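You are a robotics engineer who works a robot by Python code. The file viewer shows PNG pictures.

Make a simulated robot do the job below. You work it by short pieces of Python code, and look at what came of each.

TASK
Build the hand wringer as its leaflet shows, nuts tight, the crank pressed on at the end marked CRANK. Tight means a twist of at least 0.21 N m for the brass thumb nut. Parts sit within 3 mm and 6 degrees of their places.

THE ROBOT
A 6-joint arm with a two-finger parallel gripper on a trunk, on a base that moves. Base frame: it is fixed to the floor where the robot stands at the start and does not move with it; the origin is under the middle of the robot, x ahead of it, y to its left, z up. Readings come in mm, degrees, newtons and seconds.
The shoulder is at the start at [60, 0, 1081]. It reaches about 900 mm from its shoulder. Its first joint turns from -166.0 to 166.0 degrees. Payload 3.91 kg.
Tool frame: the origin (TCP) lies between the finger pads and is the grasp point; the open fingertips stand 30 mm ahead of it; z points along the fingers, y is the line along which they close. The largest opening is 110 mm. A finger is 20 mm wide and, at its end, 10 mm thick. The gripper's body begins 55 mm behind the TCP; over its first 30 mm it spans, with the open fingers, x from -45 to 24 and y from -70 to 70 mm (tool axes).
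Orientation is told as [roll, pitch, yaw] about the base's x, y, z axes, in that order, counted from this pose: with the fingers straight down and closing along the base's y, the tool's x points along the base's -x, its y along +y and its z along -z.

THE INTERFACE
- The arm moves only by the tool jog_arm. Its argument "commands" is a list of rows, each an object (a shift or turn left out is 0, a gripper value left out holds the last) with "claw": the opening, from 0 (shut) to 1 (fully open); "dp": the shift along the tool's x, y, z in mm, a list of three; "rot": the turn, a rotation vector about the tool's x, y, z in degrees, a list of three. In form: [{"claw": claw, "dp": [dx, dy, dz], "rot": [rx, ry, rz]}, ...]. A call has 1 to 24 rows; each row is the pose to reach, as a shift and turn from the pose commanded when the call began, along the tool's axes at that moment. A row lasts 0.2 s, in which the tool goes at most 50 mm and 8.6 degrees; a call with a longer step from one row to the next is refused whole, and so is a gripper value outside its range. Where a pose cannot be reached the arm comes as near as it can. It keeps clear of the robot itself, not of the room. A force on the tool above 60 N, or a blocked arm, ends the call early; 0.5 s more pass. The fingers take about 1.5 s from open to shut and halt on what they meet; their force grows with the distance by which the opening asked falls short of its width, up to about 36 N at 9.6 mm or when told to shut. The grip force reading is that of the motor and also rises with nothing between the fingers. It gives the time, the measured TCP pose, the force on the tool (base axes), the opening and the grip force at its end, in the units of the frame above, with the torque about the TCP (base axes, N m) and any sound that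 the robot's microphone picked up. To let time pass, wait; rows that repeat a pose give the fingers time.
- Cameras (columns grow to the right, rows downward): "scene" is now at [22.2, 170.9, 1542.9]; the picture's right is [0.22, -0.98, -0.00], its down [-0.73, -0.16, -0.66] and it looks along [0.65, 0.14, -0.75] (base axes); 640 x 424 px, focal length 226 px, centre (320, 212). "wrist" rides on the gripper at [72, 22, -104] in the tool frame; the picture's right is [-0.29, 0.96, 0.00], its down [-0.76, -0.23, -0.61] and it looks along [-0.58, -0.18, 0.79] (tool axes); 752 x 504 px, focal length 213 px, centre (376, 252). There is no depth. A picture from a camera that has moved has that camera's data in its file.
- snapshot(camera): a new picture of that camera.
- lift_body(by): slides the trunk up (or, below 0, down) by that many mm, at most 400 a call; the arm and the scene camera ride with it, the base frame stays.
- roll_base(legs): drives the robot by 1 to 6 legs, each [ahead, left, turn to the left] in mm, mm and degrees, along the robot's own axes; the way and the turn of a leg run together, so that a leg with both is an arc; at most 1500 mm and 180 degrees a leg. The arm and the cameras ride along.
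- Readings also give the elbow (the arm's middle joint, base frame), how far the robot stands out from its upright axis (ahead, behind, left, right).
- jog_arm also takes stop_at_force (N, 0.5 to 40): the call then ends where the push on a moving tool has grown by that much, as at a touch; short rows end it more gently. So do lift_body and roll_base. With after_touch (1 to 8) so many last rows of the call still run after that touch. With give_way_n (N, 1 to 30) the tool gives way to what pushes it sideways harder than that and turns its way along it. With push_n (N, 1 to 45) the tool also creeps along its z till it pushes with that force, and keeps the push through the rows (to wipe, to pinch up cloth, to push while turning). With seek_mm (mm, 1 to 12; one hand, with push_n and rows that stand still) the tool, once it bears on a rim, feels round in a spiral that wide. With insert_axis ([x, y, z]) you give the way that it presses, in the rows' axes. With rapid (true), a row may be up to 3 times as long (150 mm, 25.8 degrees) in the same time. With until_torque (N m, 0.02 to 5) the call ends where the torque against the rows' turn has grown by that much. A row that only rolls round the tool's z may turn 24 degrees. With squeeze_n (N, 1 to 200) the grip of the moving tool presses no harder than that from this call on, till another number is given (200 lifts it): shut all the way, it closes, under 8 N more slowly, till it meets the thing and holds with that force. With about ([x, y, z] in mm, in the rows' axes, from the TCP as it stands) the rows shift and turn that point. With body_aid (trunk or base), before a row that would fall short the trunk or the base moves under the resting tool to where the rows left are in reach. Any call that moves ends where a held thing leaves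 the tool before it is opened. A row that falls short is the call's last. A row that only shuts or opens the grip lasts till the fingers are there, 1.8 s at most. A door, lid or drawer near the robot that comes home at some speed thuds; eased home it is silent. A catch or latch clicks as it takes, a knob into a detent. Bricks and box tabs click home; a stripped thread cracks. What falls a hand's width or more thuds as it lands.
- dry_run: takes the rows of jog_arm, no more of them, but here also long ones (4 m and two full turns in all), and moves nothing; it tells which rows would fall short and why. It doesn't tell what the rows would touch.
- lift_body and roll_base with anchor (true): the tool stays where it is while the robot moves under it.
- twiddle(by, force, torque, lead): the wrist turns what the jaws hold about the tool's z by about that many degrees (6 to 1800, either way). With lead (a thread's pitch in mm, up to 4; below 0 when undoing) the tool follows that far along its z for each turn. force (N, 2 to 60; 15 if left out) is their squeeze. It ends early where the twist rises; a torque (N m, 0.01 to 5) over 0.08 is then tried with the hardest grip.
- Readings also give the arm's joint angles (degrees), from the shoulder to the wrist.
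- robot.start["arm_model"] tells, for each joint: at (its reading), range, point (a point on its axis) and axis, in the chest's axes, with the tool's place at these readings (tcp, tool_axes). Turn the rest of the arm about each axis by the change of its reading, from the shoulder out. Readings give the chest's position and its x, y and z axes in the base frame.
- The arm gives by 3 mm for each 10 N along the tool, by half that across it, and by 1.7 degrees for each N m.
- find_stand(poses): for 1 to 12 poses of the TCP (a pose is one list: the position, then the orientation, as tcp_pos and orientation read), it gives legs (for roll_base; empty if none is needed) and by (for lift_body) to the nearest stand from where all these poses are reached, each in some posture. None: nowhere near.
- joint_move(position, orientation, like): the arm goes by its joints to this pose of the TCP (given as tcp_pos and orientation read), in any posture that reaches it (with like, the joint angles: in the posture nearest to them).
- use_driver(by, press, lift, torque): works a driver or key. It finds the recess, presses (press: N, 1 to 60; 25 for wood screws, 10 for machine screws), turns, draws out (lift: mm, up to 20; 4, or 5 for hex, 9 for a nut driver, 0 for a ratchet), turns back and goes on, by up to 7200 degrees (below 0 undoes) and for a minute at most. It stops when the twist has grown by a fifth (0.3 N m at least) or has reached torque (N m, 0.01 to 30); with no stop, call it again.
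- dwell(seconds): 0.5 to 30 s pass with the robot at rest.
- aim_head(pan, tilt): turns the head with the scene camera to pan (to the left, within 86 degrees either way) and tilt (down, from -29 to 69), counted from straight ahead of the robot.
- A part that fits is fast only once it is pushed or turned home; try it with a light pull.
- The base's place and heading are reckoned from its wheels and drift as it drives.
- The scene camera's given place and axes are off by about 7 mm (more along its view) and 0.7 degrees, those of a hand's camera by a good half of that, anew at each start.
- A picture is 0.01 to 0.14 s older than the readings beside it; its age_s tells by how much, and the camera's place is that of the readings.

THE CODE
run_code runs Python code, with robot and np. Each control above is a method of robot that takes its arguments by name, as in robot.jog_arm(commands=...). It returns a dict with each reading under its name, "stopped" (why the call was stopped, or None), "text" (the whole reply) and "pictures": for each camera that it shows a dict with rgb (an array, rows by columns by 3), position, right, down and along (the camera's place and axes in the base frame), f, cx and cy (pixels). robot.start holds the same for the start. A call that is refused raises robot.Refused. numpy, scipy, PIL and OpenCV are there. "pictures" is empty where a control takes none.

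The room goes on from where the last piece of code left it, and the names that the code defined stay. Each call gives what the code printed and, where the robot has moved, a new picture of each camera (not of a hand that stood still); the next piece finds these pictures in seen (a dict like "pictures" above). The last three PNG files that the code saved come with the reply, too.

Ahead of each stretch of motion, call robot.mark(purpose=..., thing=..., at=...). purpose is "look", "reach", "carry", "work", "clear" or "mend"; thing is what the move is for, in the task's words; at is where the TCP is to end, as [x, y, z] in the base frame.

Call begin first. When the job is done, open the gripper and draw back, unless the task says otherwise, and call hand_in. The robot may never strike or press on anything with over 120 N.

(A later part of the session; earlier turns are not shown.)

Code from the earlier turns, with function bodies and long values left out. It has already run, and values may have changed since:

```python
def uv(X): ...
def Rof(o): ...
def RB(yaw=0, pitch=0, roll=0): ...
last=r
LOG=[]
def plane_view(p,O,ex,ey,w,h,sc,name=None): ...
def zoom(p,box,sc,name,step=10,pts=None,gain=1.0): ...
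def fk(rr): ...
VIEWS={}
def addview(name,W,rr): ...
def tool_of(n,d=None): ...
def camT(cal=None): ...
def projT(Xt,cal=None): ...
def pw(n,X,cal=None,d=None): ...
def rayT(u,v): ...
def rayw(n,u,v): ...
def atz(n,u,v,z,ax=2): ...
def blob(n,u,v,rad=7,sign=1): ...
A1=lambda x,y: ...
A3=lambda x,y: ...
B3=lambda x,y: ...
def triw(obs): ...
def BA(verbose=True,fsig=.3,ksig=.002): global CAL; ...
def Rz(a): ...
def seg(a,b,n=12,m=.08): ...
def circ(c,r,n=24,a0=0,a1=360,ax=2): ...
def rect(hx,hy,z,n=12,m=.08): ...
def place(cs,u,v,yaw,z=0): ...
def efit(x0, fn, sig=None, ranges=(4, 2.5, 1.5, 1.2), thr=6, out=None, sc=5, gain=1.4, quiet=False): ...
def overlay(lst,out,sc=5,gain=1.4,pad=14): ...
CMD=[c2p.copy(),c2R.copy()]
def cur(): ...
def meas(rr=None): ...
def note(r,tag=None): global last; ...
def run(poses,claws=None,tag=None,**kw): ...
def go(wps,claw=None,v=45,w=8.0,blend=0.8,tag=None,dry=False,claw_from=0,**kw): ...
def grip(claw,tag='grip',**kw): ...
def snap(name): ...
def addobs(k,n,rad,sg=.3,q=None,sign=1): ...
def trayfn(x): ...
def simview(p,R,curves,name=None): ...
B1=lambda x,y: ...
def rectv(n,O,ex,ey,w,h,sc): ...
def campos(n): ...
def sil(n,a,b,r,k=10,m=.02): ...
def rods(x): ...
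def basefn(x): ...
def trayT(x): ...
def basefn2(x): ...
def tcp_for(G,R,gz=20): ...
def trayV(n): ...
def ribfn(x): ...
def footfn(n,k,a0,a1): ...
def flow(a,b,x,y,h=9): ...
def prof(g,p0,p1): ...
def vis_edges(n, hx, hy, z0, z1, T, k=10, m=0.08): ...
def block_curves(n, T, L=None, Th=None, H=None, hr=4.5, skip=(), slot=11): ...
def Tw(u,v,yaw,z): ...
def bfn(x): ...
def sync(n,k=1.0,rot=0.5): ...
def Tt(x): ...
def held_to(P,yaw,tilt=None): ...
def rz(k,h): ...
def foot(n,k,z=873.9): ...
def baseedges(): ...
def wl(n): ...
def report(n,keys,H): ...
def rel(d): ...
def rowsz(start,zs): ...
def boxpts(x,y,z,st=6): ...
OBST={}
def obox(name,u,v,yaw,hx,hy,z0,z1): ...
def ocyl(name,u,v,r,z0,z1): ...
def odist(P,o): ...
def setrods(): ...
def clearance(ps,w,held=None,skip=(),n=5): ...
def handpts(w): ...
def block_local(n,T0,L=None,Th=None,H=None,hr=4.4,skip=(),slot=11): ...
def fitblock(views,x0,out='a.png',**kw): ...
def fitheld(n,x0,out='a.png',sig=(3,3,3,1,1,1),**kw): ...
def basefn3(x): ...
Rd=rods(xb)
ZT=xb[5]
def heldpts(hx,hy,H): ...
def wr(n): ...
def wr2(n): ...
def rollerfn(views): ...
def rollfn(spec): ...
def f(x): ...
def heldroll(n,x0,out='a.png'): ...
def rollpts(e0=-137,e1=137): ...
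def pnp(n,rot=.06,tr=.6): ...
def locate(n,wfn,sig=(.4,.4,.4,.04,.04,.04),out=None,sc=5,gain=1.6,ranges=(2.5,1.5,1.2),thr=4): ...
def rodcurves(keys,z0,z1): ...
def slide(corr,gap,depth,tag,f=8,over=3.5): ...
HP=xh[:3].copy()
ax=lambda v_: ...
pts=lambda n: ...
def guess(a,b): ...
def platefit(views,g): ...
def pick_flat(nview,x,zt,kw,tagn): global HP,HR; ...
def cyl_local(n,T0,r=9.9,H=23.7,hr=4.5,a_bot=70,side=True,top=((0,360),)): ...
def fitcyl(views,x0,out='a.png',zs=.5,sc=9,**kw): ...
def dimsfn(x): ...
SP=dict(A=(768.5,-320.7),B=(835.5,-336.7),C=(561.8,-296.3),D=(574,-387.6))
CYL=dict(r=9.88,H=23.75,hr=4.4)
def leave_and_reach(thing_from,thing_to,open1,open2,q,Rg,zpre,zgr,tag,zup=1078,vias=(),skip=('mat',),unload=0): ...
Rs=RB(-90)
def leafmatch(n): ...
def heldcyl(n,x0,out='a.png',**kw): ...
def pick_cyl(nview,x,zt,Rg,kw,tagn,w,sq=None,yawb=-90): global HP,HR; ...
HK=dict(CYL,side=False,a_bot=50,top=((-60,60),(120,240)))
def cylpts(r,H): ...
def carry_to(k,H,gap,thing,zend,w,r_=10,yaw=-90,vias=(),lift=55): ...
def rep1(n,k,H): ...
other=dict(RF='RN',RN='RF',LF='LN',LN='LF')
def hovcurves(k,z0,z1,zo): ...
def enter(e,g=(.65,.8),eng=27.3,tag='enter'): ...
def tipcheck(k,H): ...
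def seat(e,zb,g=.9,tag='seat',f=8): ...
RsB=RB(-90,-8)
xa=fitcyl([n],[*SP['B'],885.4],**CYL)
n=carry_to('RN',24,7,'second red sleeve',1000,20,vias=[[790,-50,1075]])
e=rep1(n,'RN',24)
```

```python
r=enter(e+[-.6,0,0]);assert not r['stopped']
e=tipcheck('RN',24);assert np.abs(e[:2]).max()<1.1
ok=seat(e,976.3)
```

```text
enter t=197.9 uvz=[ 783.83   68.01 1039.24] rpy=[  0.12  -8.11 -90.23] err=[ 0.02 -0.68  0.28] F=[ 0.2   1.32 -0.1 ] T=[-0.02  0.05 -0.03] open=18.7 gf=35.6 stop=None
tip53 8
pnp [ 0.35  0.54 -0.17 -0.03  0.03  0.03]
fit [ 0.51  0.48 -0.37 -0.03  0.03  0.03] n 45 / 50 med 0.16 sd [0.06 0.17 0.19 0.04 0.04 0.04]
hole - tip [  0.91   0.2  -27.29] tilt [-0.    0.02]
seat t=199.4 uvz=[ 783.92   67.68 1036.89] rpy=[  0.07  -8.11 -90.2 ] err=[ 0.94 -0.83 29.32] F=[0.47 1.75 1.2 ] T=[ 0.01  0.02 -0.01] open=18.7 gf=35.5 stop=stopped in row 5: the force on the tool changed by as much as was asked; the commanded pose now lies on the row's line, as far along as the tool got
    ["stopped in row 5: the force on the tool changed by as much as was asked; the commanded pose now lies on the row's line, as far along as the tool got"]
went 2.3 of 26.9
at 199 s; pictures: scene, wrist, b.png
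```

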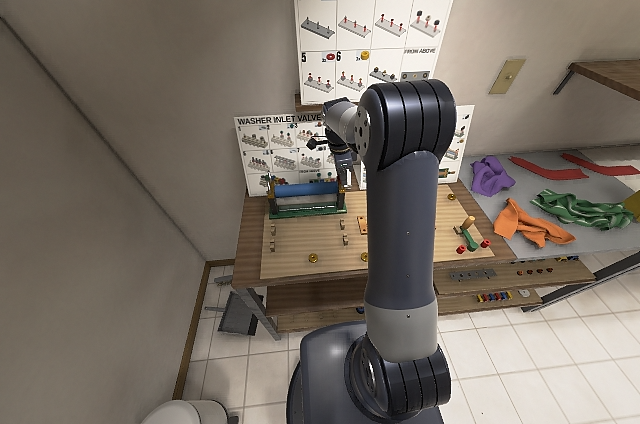

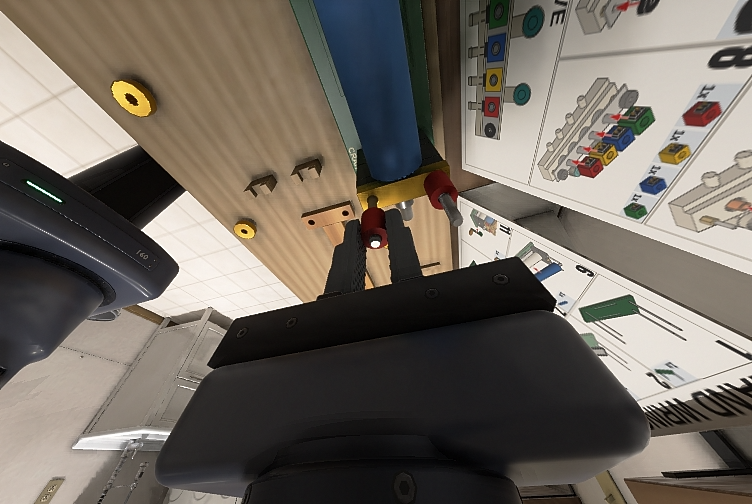

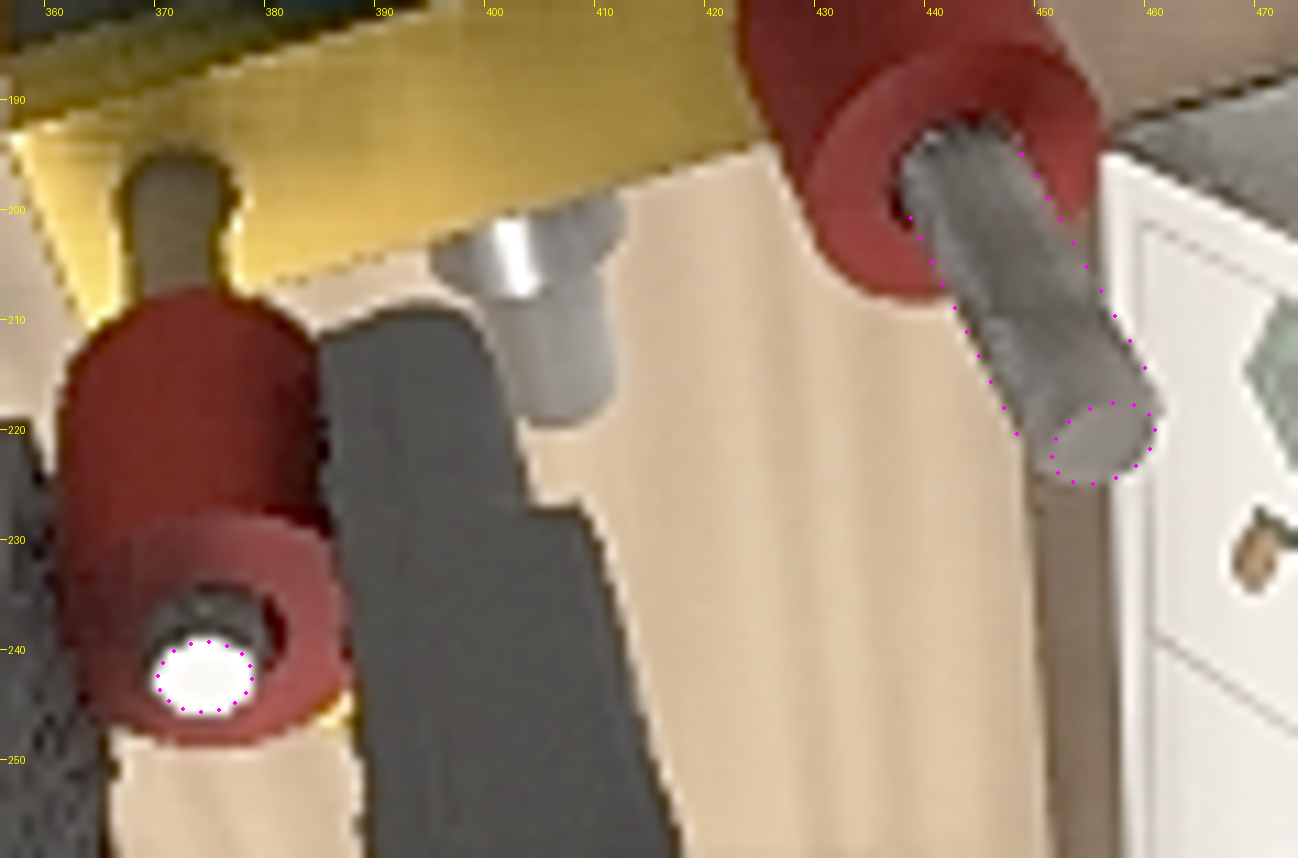

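```python
e=tipcheck('RN',24);n=list(VIEWS)[-1];heldcyl(n,HP,**dict(HK,hr=0))
```

```text
tip54 7
pnp [ 0.22  0.45 -0.03 -0.02  0.02  0.02]
fit [ 0.22  0.63 -0.18 -0.02  0.02  0.02] n 48 / 50 med 0.18 sd [0.06 0.17 0.2  0.04 0.04 0.04]
hole - tip [  0.41   0.03 -29.34] tilt [-0.   -0.05]
fit [ 0.2   0.15 12.01] n 24 / 26 med 0.08 sd [0.24 0.12 0.43]
at 199 s; pictures: b.png, a.png
```

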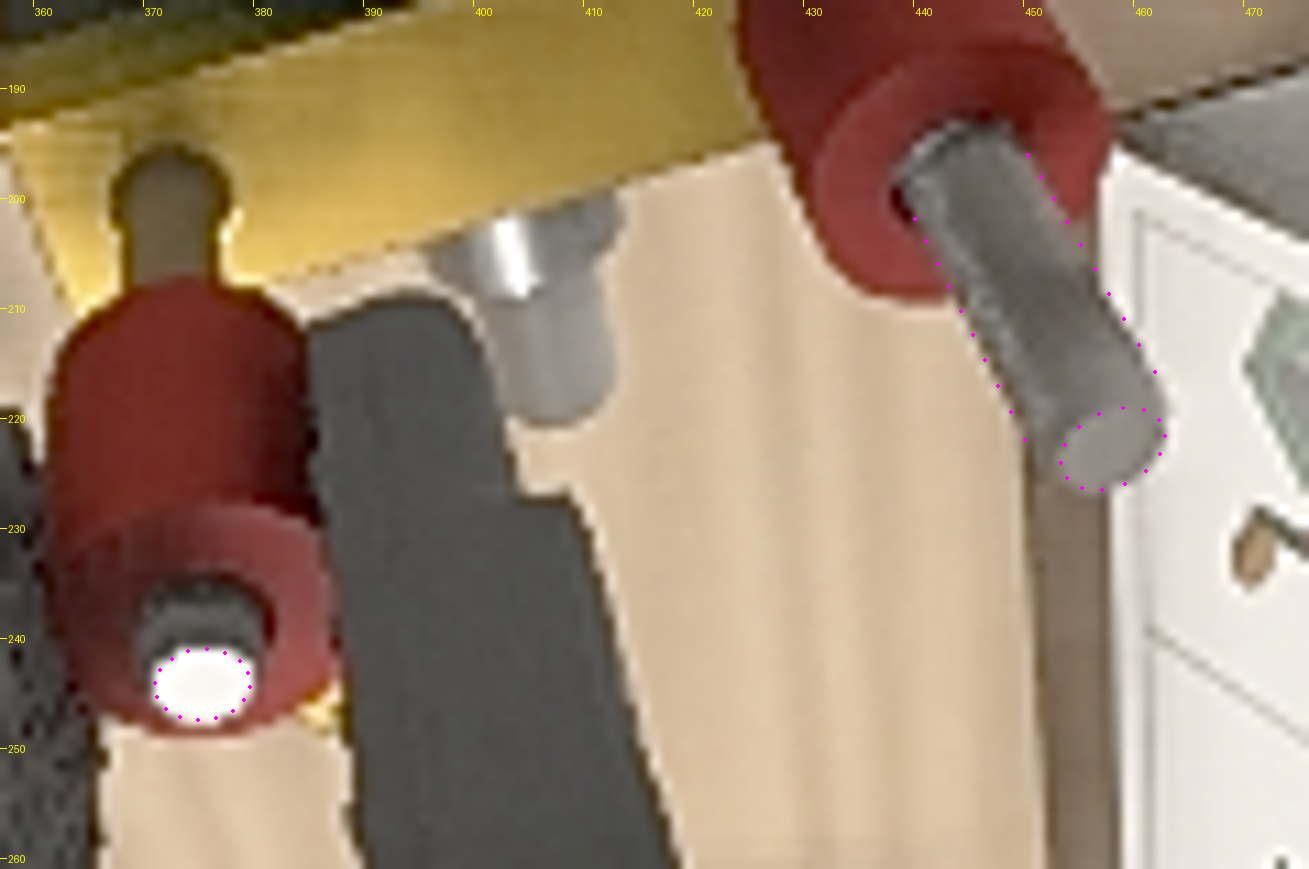

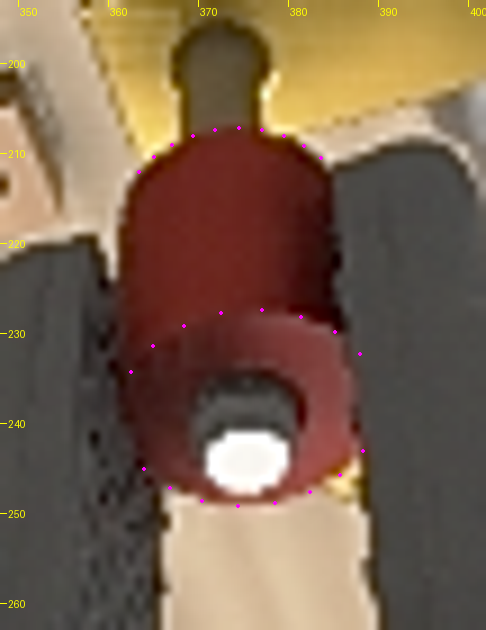

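```python
st=uv(CMD[0])+[-.4,.55,0]
z0=uv(meas()[0])[2]
r=run(rowsz(st,[1,.6,-1,-3,-7,-18,-22,-24.5,-26.5,-28.5]),tag='seat',stop_at_force=8);print(z0-uv(meas()[0])[2])
```

```text
seat t=202.4 uvz=[ 784.16   68.72 1012.76] rpy=[  0.09  -8.11 -90.17] err=[0.64 0.5  4.36] F=[-0.04  0.45  2.1 ] T=[-0.03 -0.01 -0.01] open=18.5 gf=35.7 stop=stopped in row 10: the force on the tool changed by as much as was asked; the commanded pose now lies on the row's line, as far along as the tool got
    ["stopped in row 10: the force on the tool changed by as much as was asked; the commanded pose now lies on the row's line, as far along as the tool got"]
24.138106069327705
at 202 s; pictures: scene, wrist
```

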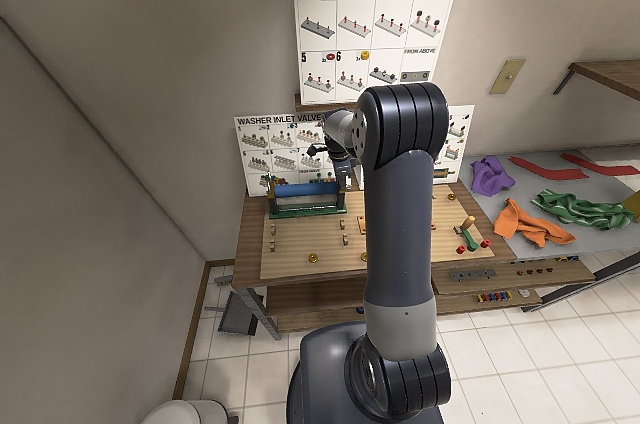

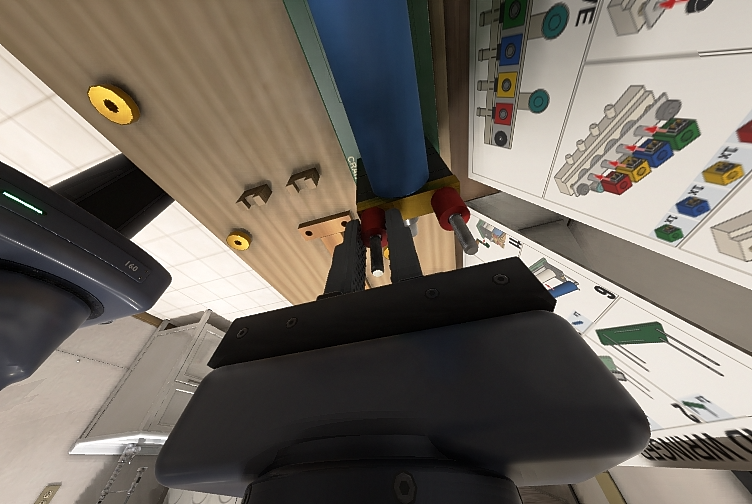

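```python
ocyl('sRN',*Rd['RN'][:2],10,976,1000.5)
n=leave_and_reach('second red sleeve','third red sleeve',32,40,SP['C'],Rs,938,899,'preC',vias=[([745,0,1078],Rs)],skip=('mat',))
xa=fitcyl([n],[*SP['C'],885.4],**CYL);print(VIEWS[n]['d']);assert np.abs(xa[:2]-SP['C']).max()<2.5
pick_cyl(n,xa,899,Rs,HK,'C',19.5);del OBST['spC']
n=carry_to('LF',24,7,'third red sleeve',1000,20,vias=[[690,0,1060],[815,265,1082]])
locate(n,hovcurves('LF',980,1010,985),out='b.png',sc=9);heldcyl(n,HP,**HK);e=rep1(n,'LF',24)
```

```text
clear [('sRN', (5.3, 0.0)), ('rodRN', (8.3, 0.08)), ('blue', (11.5, 0.0)), ('upR', (13.9, 0.0))]
clear [('pin', (19.7, 0.0)), ('spC', (23.7, 0.98)), ('hub', (32.0, 0.98))]
16 every row is in reach
open t=203.0 uvz=[ 783.05   69.27 1012.49] rpy=[  0.1   -8.2  -90.15] err=[-1.12  0.54 -0.26] F=[-0.54  0.54  0.3 ] T=[-0.02  0.02  0.  ] open=31.6 gf=0.1 stop=None
    ['mean force: [0.21, 0.32, 0.73]']
preC t=207.4 uvz=[ 558.39 -295.76  937.8 ] rpy=[ -0.    -0.04 -90.06] err=[-3.41  0.54 -0.2 ] F=[-0.33 -0.3  -0.2 ] T=[-0.03  0.01  0.01] open=39.4 gf=0.1 stop=None
preC 0
fit [ 561.61 -295.8   885.42] n 62 / 62 med 0.07 sd [0.07 0.18 0.39]
[0. 0. 0. 0. 0. 0.]
in C t=208.8 uvz=[ 562.32 -295.63  899.  ] rpy=[  0.03  -0.08 -90.06] err=[ 0.71  0.17 -0.  ] F=[-0.47  0.18  0.  ] T=[-0.01  0.01 -0.01] open=39.4 gf=0.1 stop=None
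grip t=209.6 uvz=[ 562.64 -295.93  899.62] rpy=[  0.03  -0.14 -90.03] err=[ 1.03 -0.13  0.62] F=[-0.42 -1.34  1.2 ] T=[-0.01  0.05 -0.01] open=18.6 gf=35.8 stop=None
    ['mean force: [-0.07, -0.32, 0.33]']
Cg 0
fit [-0.14  0.05 14.15] n 40 / 42 med 0.09 sd [0.25 0.1  0.43]
alt [ 0.15 -1.08 14.55]
clear [('rodLF', (9.6, 0.99)), ('hub', (18.8, 0.0)), ('crankh', (22.3, 0.0)), ('rodLN', (33.8, 0.99)), ('rodRN', (36.8, 0.63))]
20 every row is in reach
hover LF t=214.7 uvz=[ 838.91  311.96 1077.55] rpy=[ -0.    -0.12 -90.01] err=[0.7  0.91 1.92] F=[-0.5   0.09 -0.8 ] T=[0.04 0.01 0.  ] open=18.6 gf=36.1 stop=None
hov57 4
pnp [-0.29 -0.03 -0.35 -0.02  0.01 -0.01]
fit [-0.12 -0.66 -0.62 -0.01  0.02 -0.  ] n 53 / 54 med 0.18 sd [0.14 0.17 0.32 0.04 0.04 0.04]
fit [-0.06  0.11 14.03] n 40 / 42 med 0.16 sd [0.24 0.09 0.4 ]
hole - tip [0.39 0.2  7.9 ] tilt [ 0.04 -0.05]
at 215 s; pictures: scene, wrist, b.png, a.png
```

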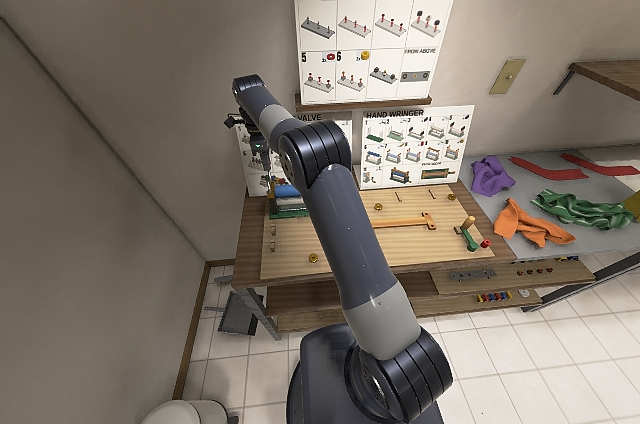

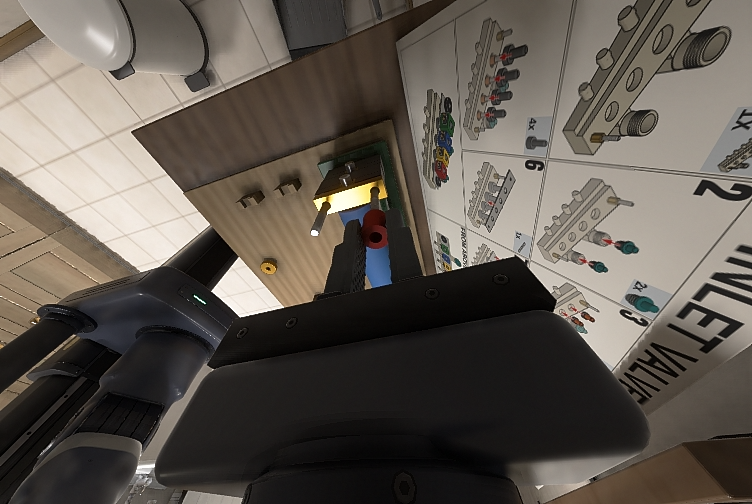

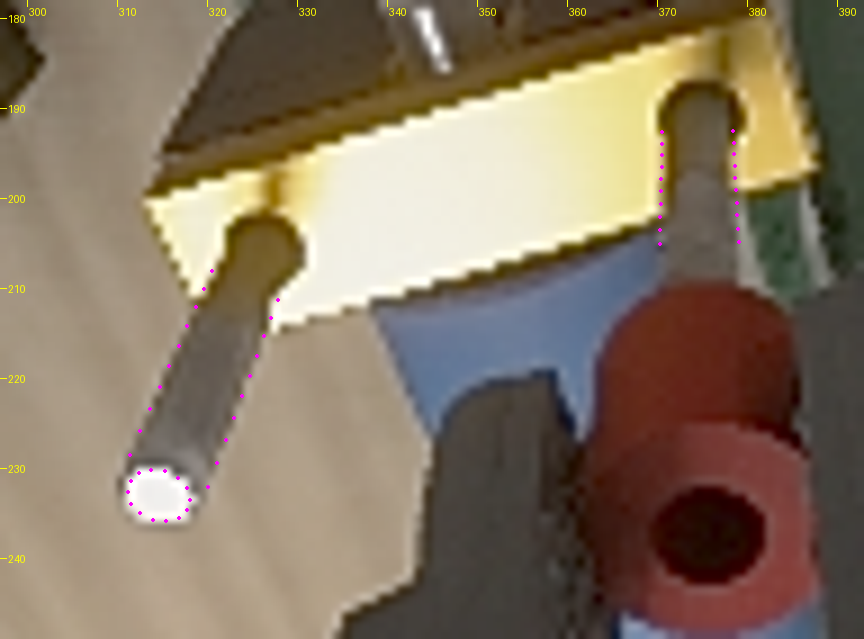

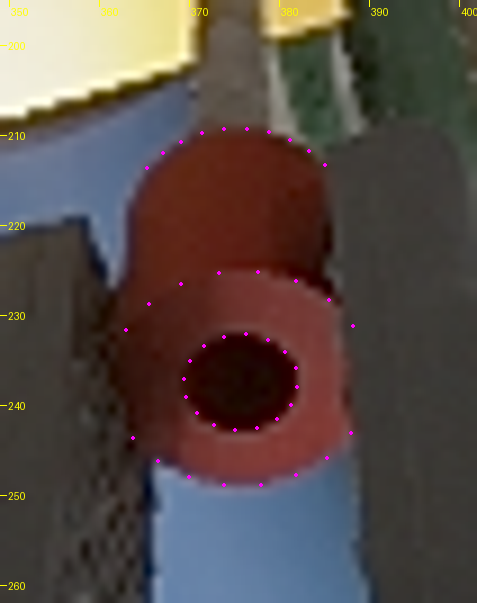

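```python
r=enter(e);assert not r['stopped']
e=tipcheck('LF',24);assert np.abs(e[:2]).max()<1.1
ok=seat(e,976.3,g=1.05)
```

```text
enter t=217.0 uvz=[ 838.27  311.16 1042.26] rpy=[ -0.05  -0.14 -90.05] err=[0.32 0.28 1.82] F=[-0.52  0.31 -0.6 ] T=[ 0.01 -0.02 -0.01] open=18.6 gf=35.9 stop=None
tip58 3
pnp [ 0.14  0.79  0.23  0.   -0.    0.01]
fit [ 0.13  0.52  0.06 -0.   -0.01  0.01] n 50 / 50 med 0.07 sd [0.11 0.14 0.22 0.04 0.04 0.04]
hole - tip [ -0.01   0.34 -26.94] tilt [ 0.11 -0.06]
seat t=218.6 uvz=[ 839.23  309.78 1039.42] rpy=[  0.04  -0.1  -90.06] err=[ 1.26 -0.75 30.74] F=[1.02 0.14 1.  ] T=[ 0.03 -0.01 -0.02] open=18.6 gf=35.9 stop=stopped in row 5: the force on the tool changed by as much as was asked; the commanded pose now lies on the row's line, as far along as the tool got
    ["stopped in row 5: the force on the tool changed by as much as was asked; the commanded pose now lies on the row's line, as far along as the tool got"]
went 2.8 of 27.2
at 219 s; pictures: scene, wrist, b.png
```

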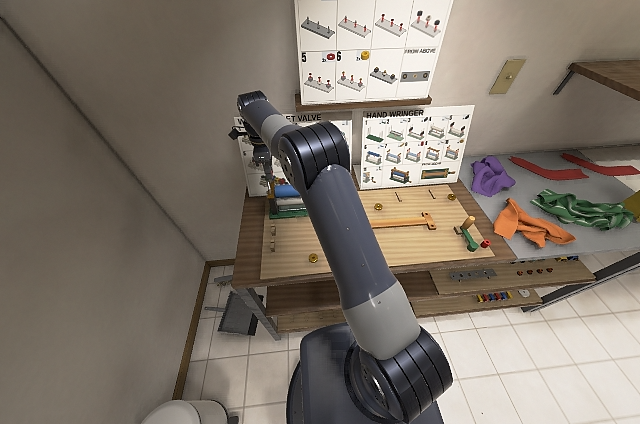

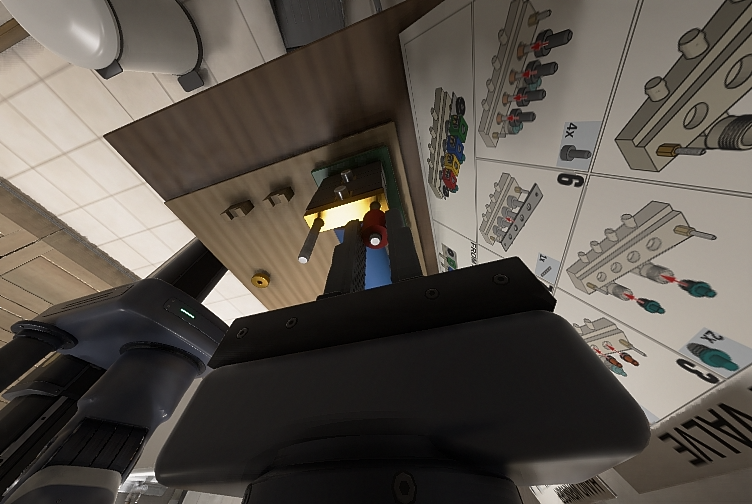

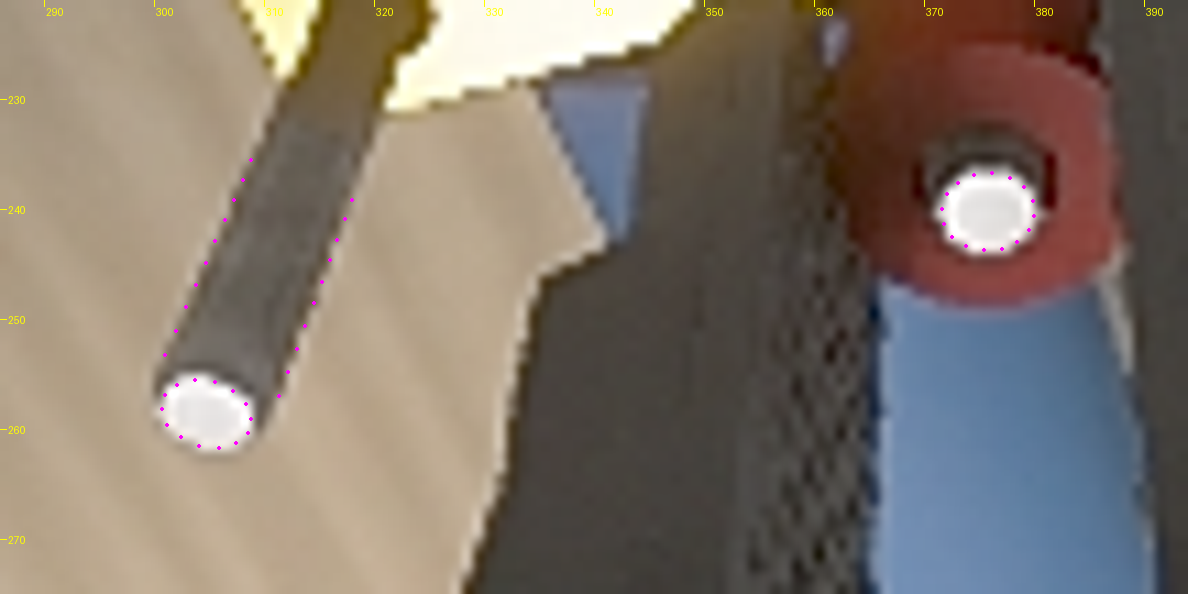

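```python
e=tipcheck('LF',24);n=list(VIEWS)[-1];heldcyl(n,HP,**dict(HK,hr=0))
```

```text
tip59 3
pnp [-0.64  0.7  -0.24  0.    0.02 -0.  ]
fit [-0.76  0.48 -0.1   0.    0.02  0.  ] n 50 / 50 med 0.07 sd [0.11 0.13 0.21 0.04 0.04 0.04]
hole - tip [  0.21  -0.62 -29.68] tilt [ 0.01 -0.04]
fit [-0.15  0.2  14.12] n 24 / 26 med 0.12 sd [0.25 0.13 0.43]
at 219 s; pictures: b.png, a.png
```

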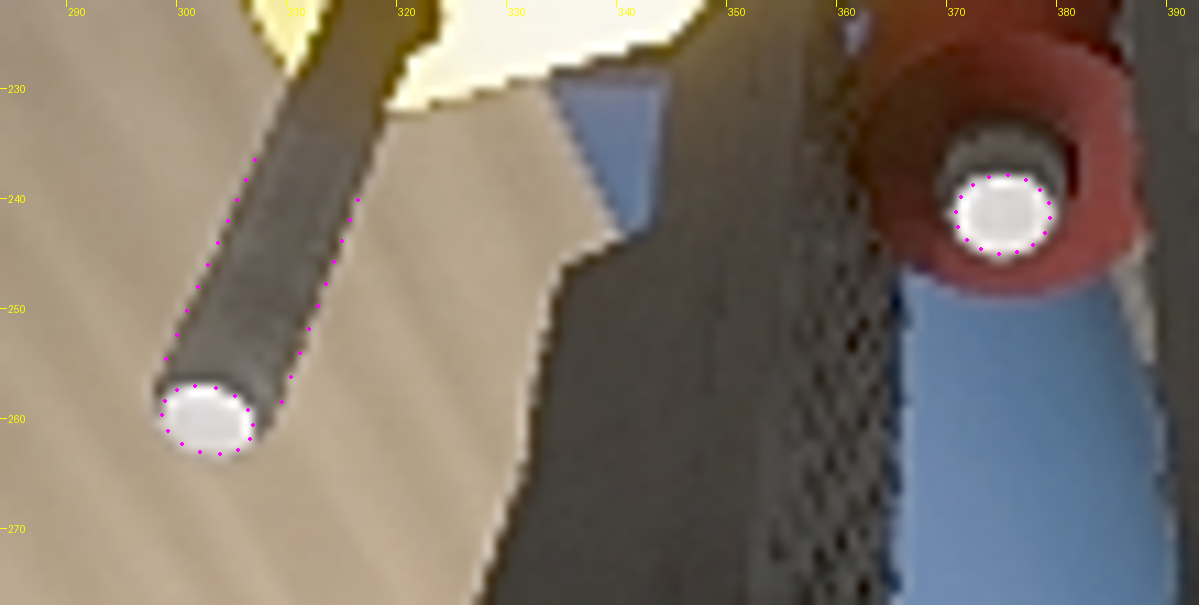

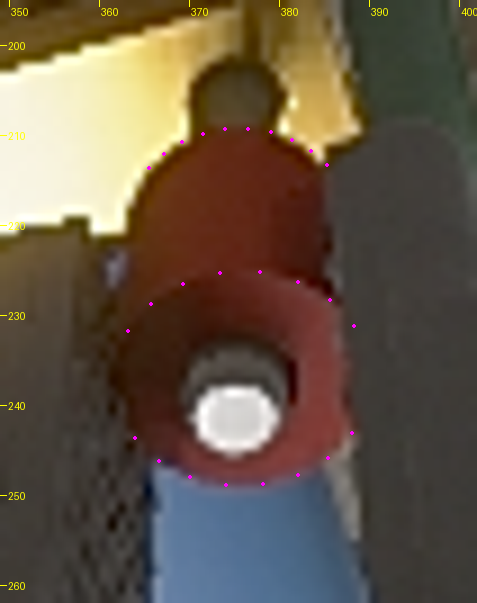

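```python
def unstick(c,depth):
    st=uv(CMD[0])+[c[0],c[1],0];z0=uv(meas()[0])[2]
    r=run(rowsz(st,[1,.6,-1,-3,-7,-depth+6,-depth+2.5,-depth,-depth-2,-depth-4]),tag='seat',stop_at_force=8);w=z0-uv(meas()[0])[2];print('went',w,'of',depth);return abs(w-depth)<2.5
ok=unstick((-.2,.6),24.5)
```

```text
seat t=220.3 uvz=[ 838.05  310.81 1038.62] rpy=[ -0.01  -0.12 -90.05] err=[-0.99  0.44 27.69] F=[ 0.63 -0.57 -0.1 ] T=[ 0.02 -0.01 -0.02] open=18.6 gf=36.0 stop=stopped in row 6: the force on the tool changed by as much as was asked; the commanded pose now lies on the row's line, as far along as the tool got
    ["stopped in row 6: the force on the tool changed by as much as was asked; the commanded pose now lies on the row's line, as far along as the tool got"]
went 0.8063133429784557 of 24.5
at 220 s; pictures: scene, wrist
```

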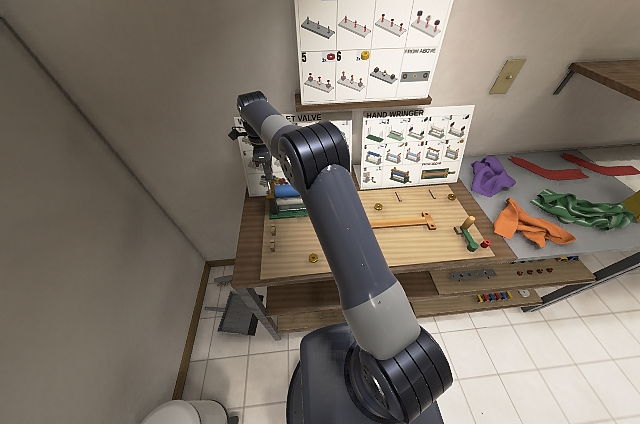

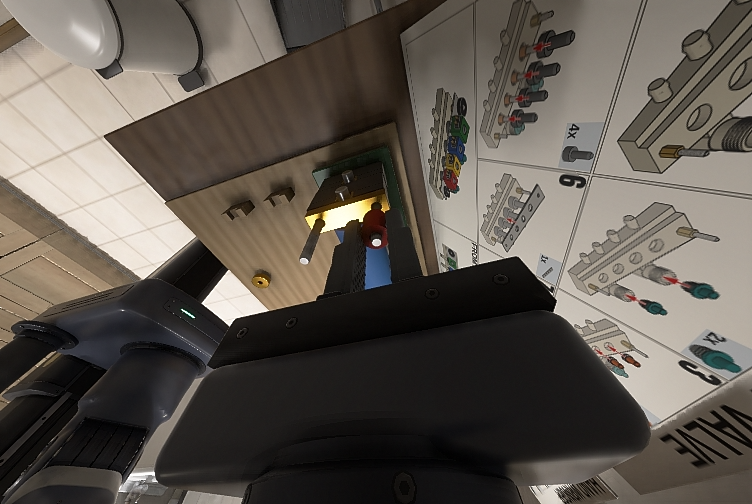

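```python
e=tipcheck('LF',24);print(last['joint angles'],last['chest position'],LOG[-2][1]['chest position'],LOG[-3][1]['chest position'])
```

```text
tip60 3
pnp [-0.29  0.45 -0.07 -0.01  0.01  0.  ]
fit [-0.32  0.17 -0.05 -0.01  0.02  0.01] n 50 / 50 med 0.07 sd [0.11 0.14 0.21 0.04 0.04 0.04]
hole - tip [ -0.6    0.1  -30.32] tilt [ 0.05 -0.07]
[-23.3, 57.7, 0.0, 36.7, -0.1, 85.6, 113.6] [168.2, 133.8, 1080.8] [168.2, 133.7, 1080.9] [168.2, 133.7, 1080.9]
at 220 s; pictures: b.png
```

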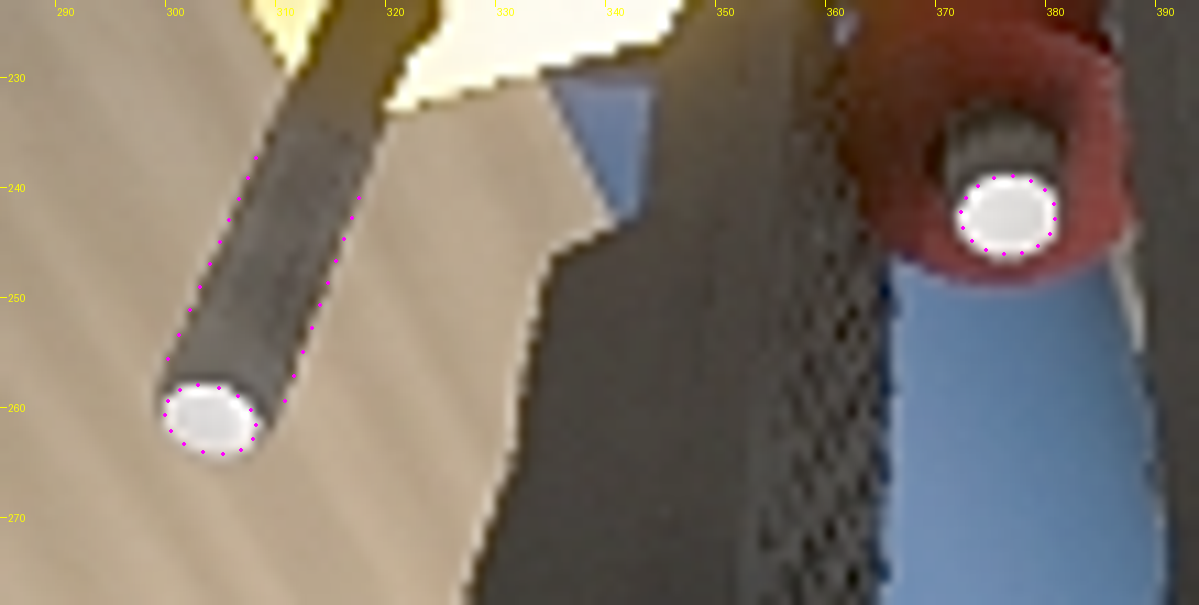

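```python
z0=uv(meas()[0])[2]
r=run([(CMD[0].copy(),CMD[1].copy())]*2,tag='seek',push_n=6,seek_mm=1);print(z0-uv(meas()[0])[2])
```

```text
seek t=239.1 uvz=[ 838.47  310.58 1014.7 ] rpy=[  0.02   0.02 -90.27] err=[  0.42  -0.24 -23.92] F=[-0.43  0.81  6.5 ] T=[-0.04 -0.01 -0.02] open=18.6 gf=36.1 stop=None
    ['mean force: [0.12, 0.99, 5.36]', 'the tool went since the first touch: [0.1, -0.2, 0.0]']
23.91955460987674
at 239 s; pictures: scene, wrist
```

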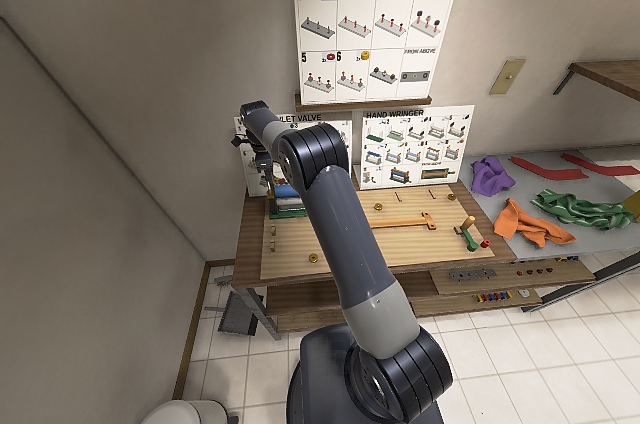

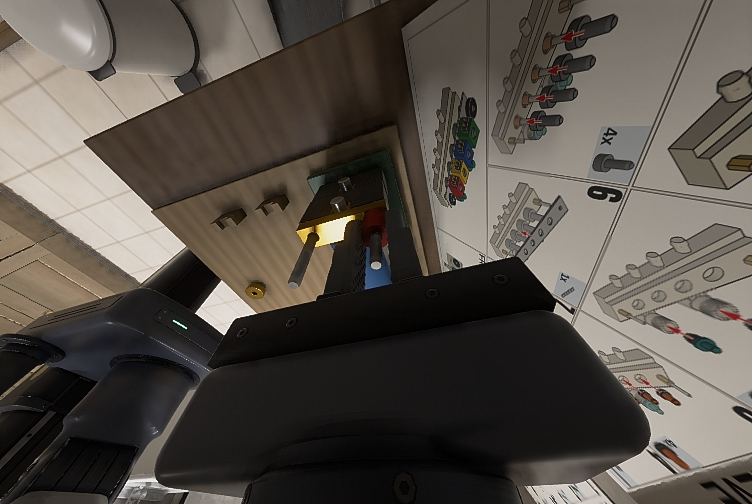

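```python
CMD[0]=CMD[0]+[0,0,-1.5]
ocyl('sLF',*Rd['LF'][:2],10,976,1000.5)
n=leave_and_reach('third red sleeve','fourth red sleeve',32,40,SP['D'],Rs,938,899,'preD',vias=[([805,255,1082],Rs),([680,-60,1075],Rs),([585,-360,1010],Rs)],skip=('mat',))
xa=fitcyl([n],[*SP['D'],885.4],**CYL);print(VIEWS[n]['d']);assert np.abs(xa[:2]-SP['D']).max()<2.5
pick_cyl(n,xa,899,Rs,HK,'D',19.5);del OBST['spD']
n=carry_to('LN',24,7,'fourth red sleeve',1000,20,vias=[[590,-330,1000],[680,0,1065],[770,270,1082]],lift=70)
locate(n,hovcurves('LN',980,1010,1003),out='b.png',sc=9);heldcyl(n,HP,**HK);e=rep1(n,'LN',24)
```

```text
clear [('sLF', (5.8, 0.0)), ('rodLF', (7.1, 0.06)), ('blue', (12.5, 0.0)), ('upL', (15.9, 0.0))]
clear [('spD', (24.0, 0.99)), ('crankh', (32.8, 0.99)), ('hub', (36.5, 0.99))]
22 every row is in reach
open t=240.0 uvz=[ 838.52  311.02 1014.46] rpy=[ -0.17  -0.1  -90.21] err=[0.05 0.44 1.26] F=[-0.3  -0.21  0.1 ] T=[-0.   -0.01 -0.03] open=31.6 gf=0.0 stop=None
    ['mean force: [-0.27, 0.07, 0.31]']
preD t=245.4 uvz=[ 575.74 -389.55  937.05] rpy=[ -0.06  -0.05 -89.68] err=[ 1.74 -1.95 -0.95] F=[-0.43  0.81  0.6 ] T=[ 0.02 -0.01  0.  ] open=39.5 gf=0.0 stop=None
preD 0
fit [ 573.87 -387.33  885.49] n 62 / 62 med 0.08 sd [0.08 0.19 0.4 ]
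[0. 0. 0. 0. 0. 0.]
in D t=246.5 uvz=[ 574.76 -387.94  898.68] rpy=[ -0.17   0.09 -89.68] err=[ 0.88 -0.62 -0.32] F=[ 0.24 -0.2   0.5 ] T=[-0.01 -0.02  0.  ] open=39.5 gf=0.1 stop=None
grip t=247.3 uvz=[ 574.21 -388.23  899.51] rpy=[ -0.17   0.09 -89.68] err=[ 0.33 -0.9   0.51] F=[-0.21  0.3   0.  ] T=[-0.    0.04 -0.04] open=18.6 gf=36.3 stop=None
    ['mean force: [0.25, -0.17, -0.26]']
Dg 0
fit [ 0.55  0.1  14.08] n 41 / 42 med 0.08 sd [0.24 0.1  0.42]
alt [ 0.85 -0.4  13.87]
clear [('rodLN', (9.6, 0.99)), ('crankh', (25.0, 0.0)), ('hub', (25.5, 0.0)), ('rodLF', (33.9, 0.99)), ('sLF', (50.2, 0.99))]
22 every row is in reach
hover LN t=252.6 uvz=[ 784.32  309.66 1075.06] rpy=[ -0.16  -0.05 -89.71] err=[ 0.13 -0.8  -0.51] F=[ 0.21 -0.3   0.  ] T=[ 0.01 -0.    0.01] open=18.6 gf=35.5 stop=None
hov63 5
pnp [ 0.09 -0.07 -0.59  0.01  0.01  0.  ]
fit [ 0.39 -0.52 -1.47 -0.    0.    0.  ] n 53 / 54 med 0.21 sd [0.08 0.17 0.4  0.04 0.04 0.04]
fit [ 0.36  0.07 14.39] n 41 / 42 med 0.09 sd [0.24 0.09 0.41]
hole - tip [ 0.4  -0.99  5.13] tilt [0.02 0.09]
at 253 s; pictures: scene, wrist, b.png, a.png
```

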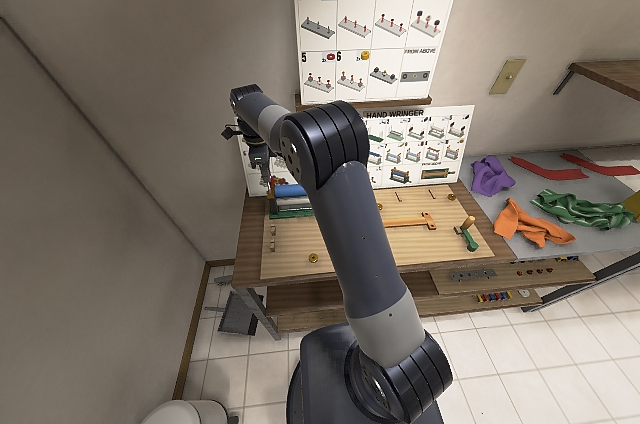

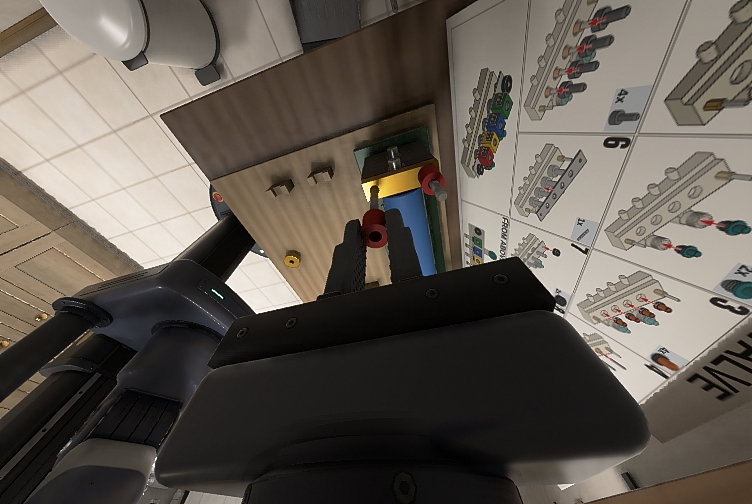

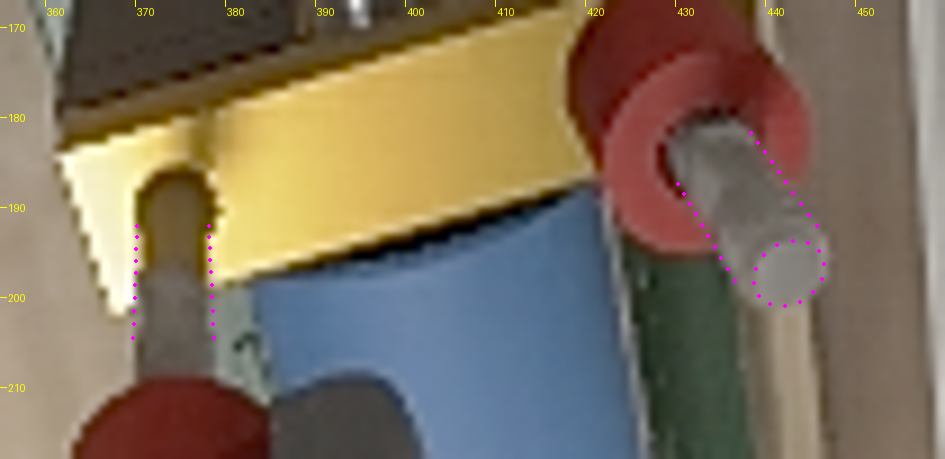

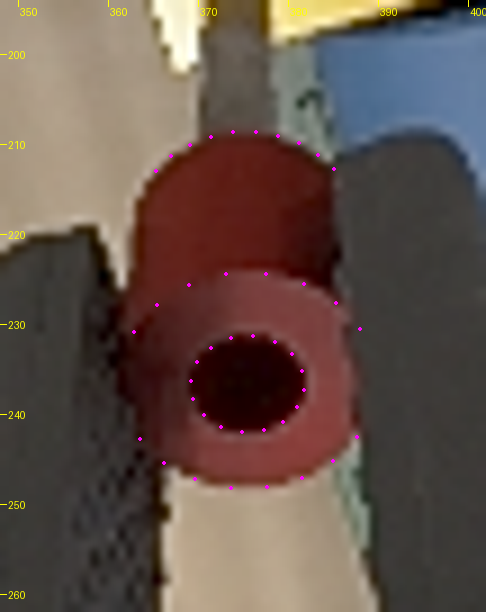

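```python
r=slide((-.25,.7),5.8,ZT-976.3,'seat D',over=4.5)
```

```text
seat D t=257.0 uvz=[ 784.82  310.16 1014.58] rpy=[ -0.16  -0.1  -89.71] err=[ 0.88 -1.    3.5 ] F=[-1.15  0.35  0.7 ] T=[ 0.02 -0.01  0.  ] open=18.6 gf=35.7 stop=stopped in row 13: the force on the tool changed by as much as was asked; the commanded pose now lies on the row's line, as far along as the tool got
    ["stopped in row 13: the force on the tool changed by as much as was asked; the commanded pose now lies on the row's line, as far along as the tool got"]
went 60.5 of 60.0
at 257 s; pictures: scene, wrist
```

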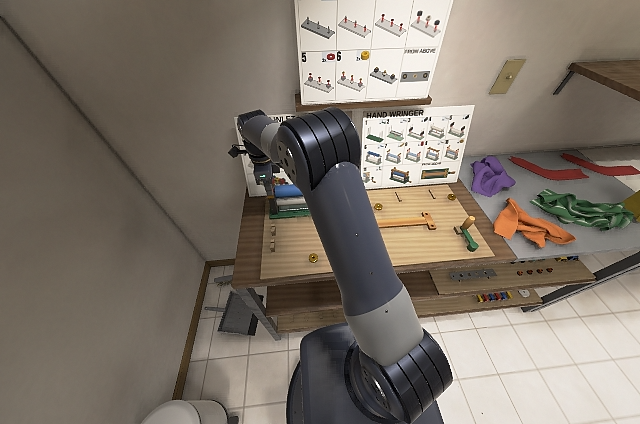

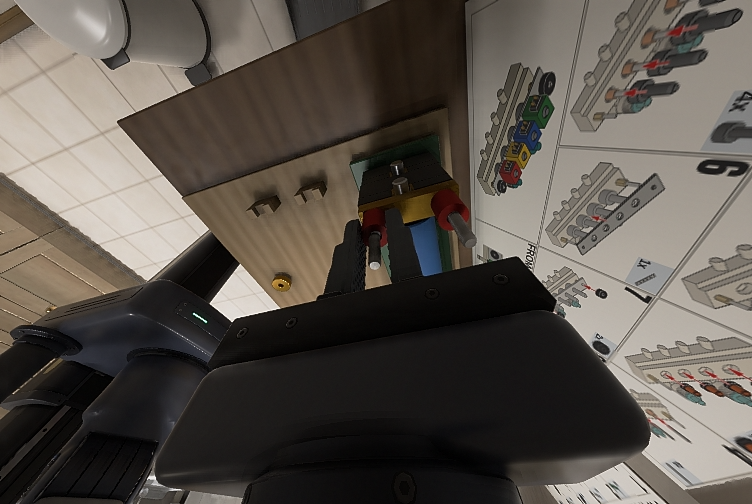

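```python
ocyl('sLN',*Rd['LN'][:2],10,976,1000.5)
def barlocal(W=30.,zb=0.,ew=12.,ends=(1,-1),span=(-105,105),hr=4.5,nside=14):
    cs=[seg((s_*W/2,span[0],zb),(s_*W/2,span[1],zb),nside,.01) for s_ in(1,-1)]
    for e_ in ends:
        cs+=[circ((s_*27,e_*122,0),hr,14) for s_ in(1,-1)]+[seg((-38,e_*(122+ew),0),(38,e_*(122+ew),0),8)]+[seg((s_*37.8,e_*(122-ew),0),(s_*37.8,e_*(122+ew),0),5,.15) for s_ in(1,-1)]
    return cs
def barfn(x):
    T=Tw(*x[:4]);return [(m,[T(c) for c in barlocal(x[4],x[5],x[6],ends,span,x[7])]) for m,ends,span in [('W1',(1,-1),(-105,60)),('W3',(-1,),(-105,0)),('preA',(-1,),(-105,-30)),('W29',(1,),(40,105)),('W39',(-1,),(-105,-60)),('W27',(1,-1),(-100,100))]]
xbar=efit([695.2,-121.8,-1.3,873,30,-1,12,4.5],barfn,out='a.png',sc=2.4,ranges=(3,2,1.2))
zoom(VIEWS['W14'],(50,0,680,210),2.4,'b.png',20,gain=1.3);
```

```text
fit [ 695.16 -122.1    -1.42  873.45   30.95   -0.92   11.66    4.94] n 501 / 536 med 0.17 sd [0.02 0.03 0.01 0.04 0.06 0.07 0.05 0.02]
at 257 s; pictures: b.png
```

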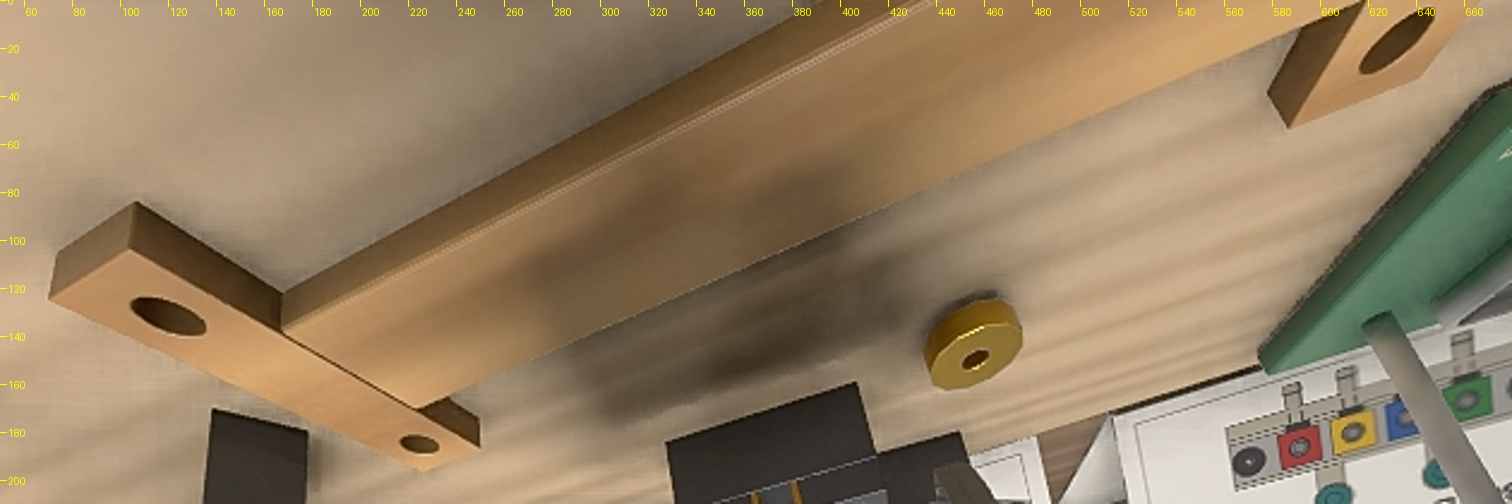

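```python
Tb=Tw(*xbar[:4]);gq=Tb(np.array([[0,22.,0]]))[0];Rgb=RB(-90+xbar[2])
obox('bar',xbar[0],xbar[1],xbar[2],16,134,860,874)
n=leave_and_reach('fourth red sleeve','top bar',32,52,gq[:2],Rgb,930,894.5,'prebar',vias=[([745,255,1078],Rs),([700,-20,1040],Rgb)],skip=('mat',))
BARK=dict(W=xbar[4],zb=xbar[5],ew=xbar[6],hr=xbar[7])
xbar2=efit(xbar[:4],lambda x:[(n,[Tw(*x)(c) for c in barlocal(ends=(1,),span=(-15,105),**BARK)])],sig=[3,3,.3,.5],out='a.png',sc=3.5);print(VIEWS[n]['d'])
```

```text
clear [('sLN', (5.5, 0.0)), ('rodLN', (5.8, 0.1)), ('blue', (14.2, 0.0)), ('rodLF', (15.5, 0.0))]
clear [('bar', (27.9, 0.98)), ('nut2', (36.9, 0.98)), ('white', (53.1, 0.0))]
15 every row is in reach
open t=257.6 uvz=[ 784.41  309.32 1015.02] rpy=[ -0.16  -0.1  -89.71] err=[-0.41 -0.84  0.45] F=[-0.84  0.87  0.9 ] T=[ 0.05 -0.02 -0.01] open=32.4 gf=0.0 stop=None
    ['mean force: [0.04, 0.02, 0.27]']
prebar t=261.4 uvz=[ 696.07 -101.33  929.66] rpy=[ -0.11   0.02 -91.46] err=[ 0.37 -1.22 -0.34] F=[0.46 0.89 0.4 ] T=[-0.05 -0.01  0.02] open=52.5 gf=0.1 stop=None
prebar 0
fit [ 695.56 -122.29   -1.25  872.56] n 74 / 74 med 0.29 sd [0.12 0.06 0.06 0.23]
[0. 0. 0. 0. 0. 0.]
at 261 s; pictures: scene, wrist, a.png
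```

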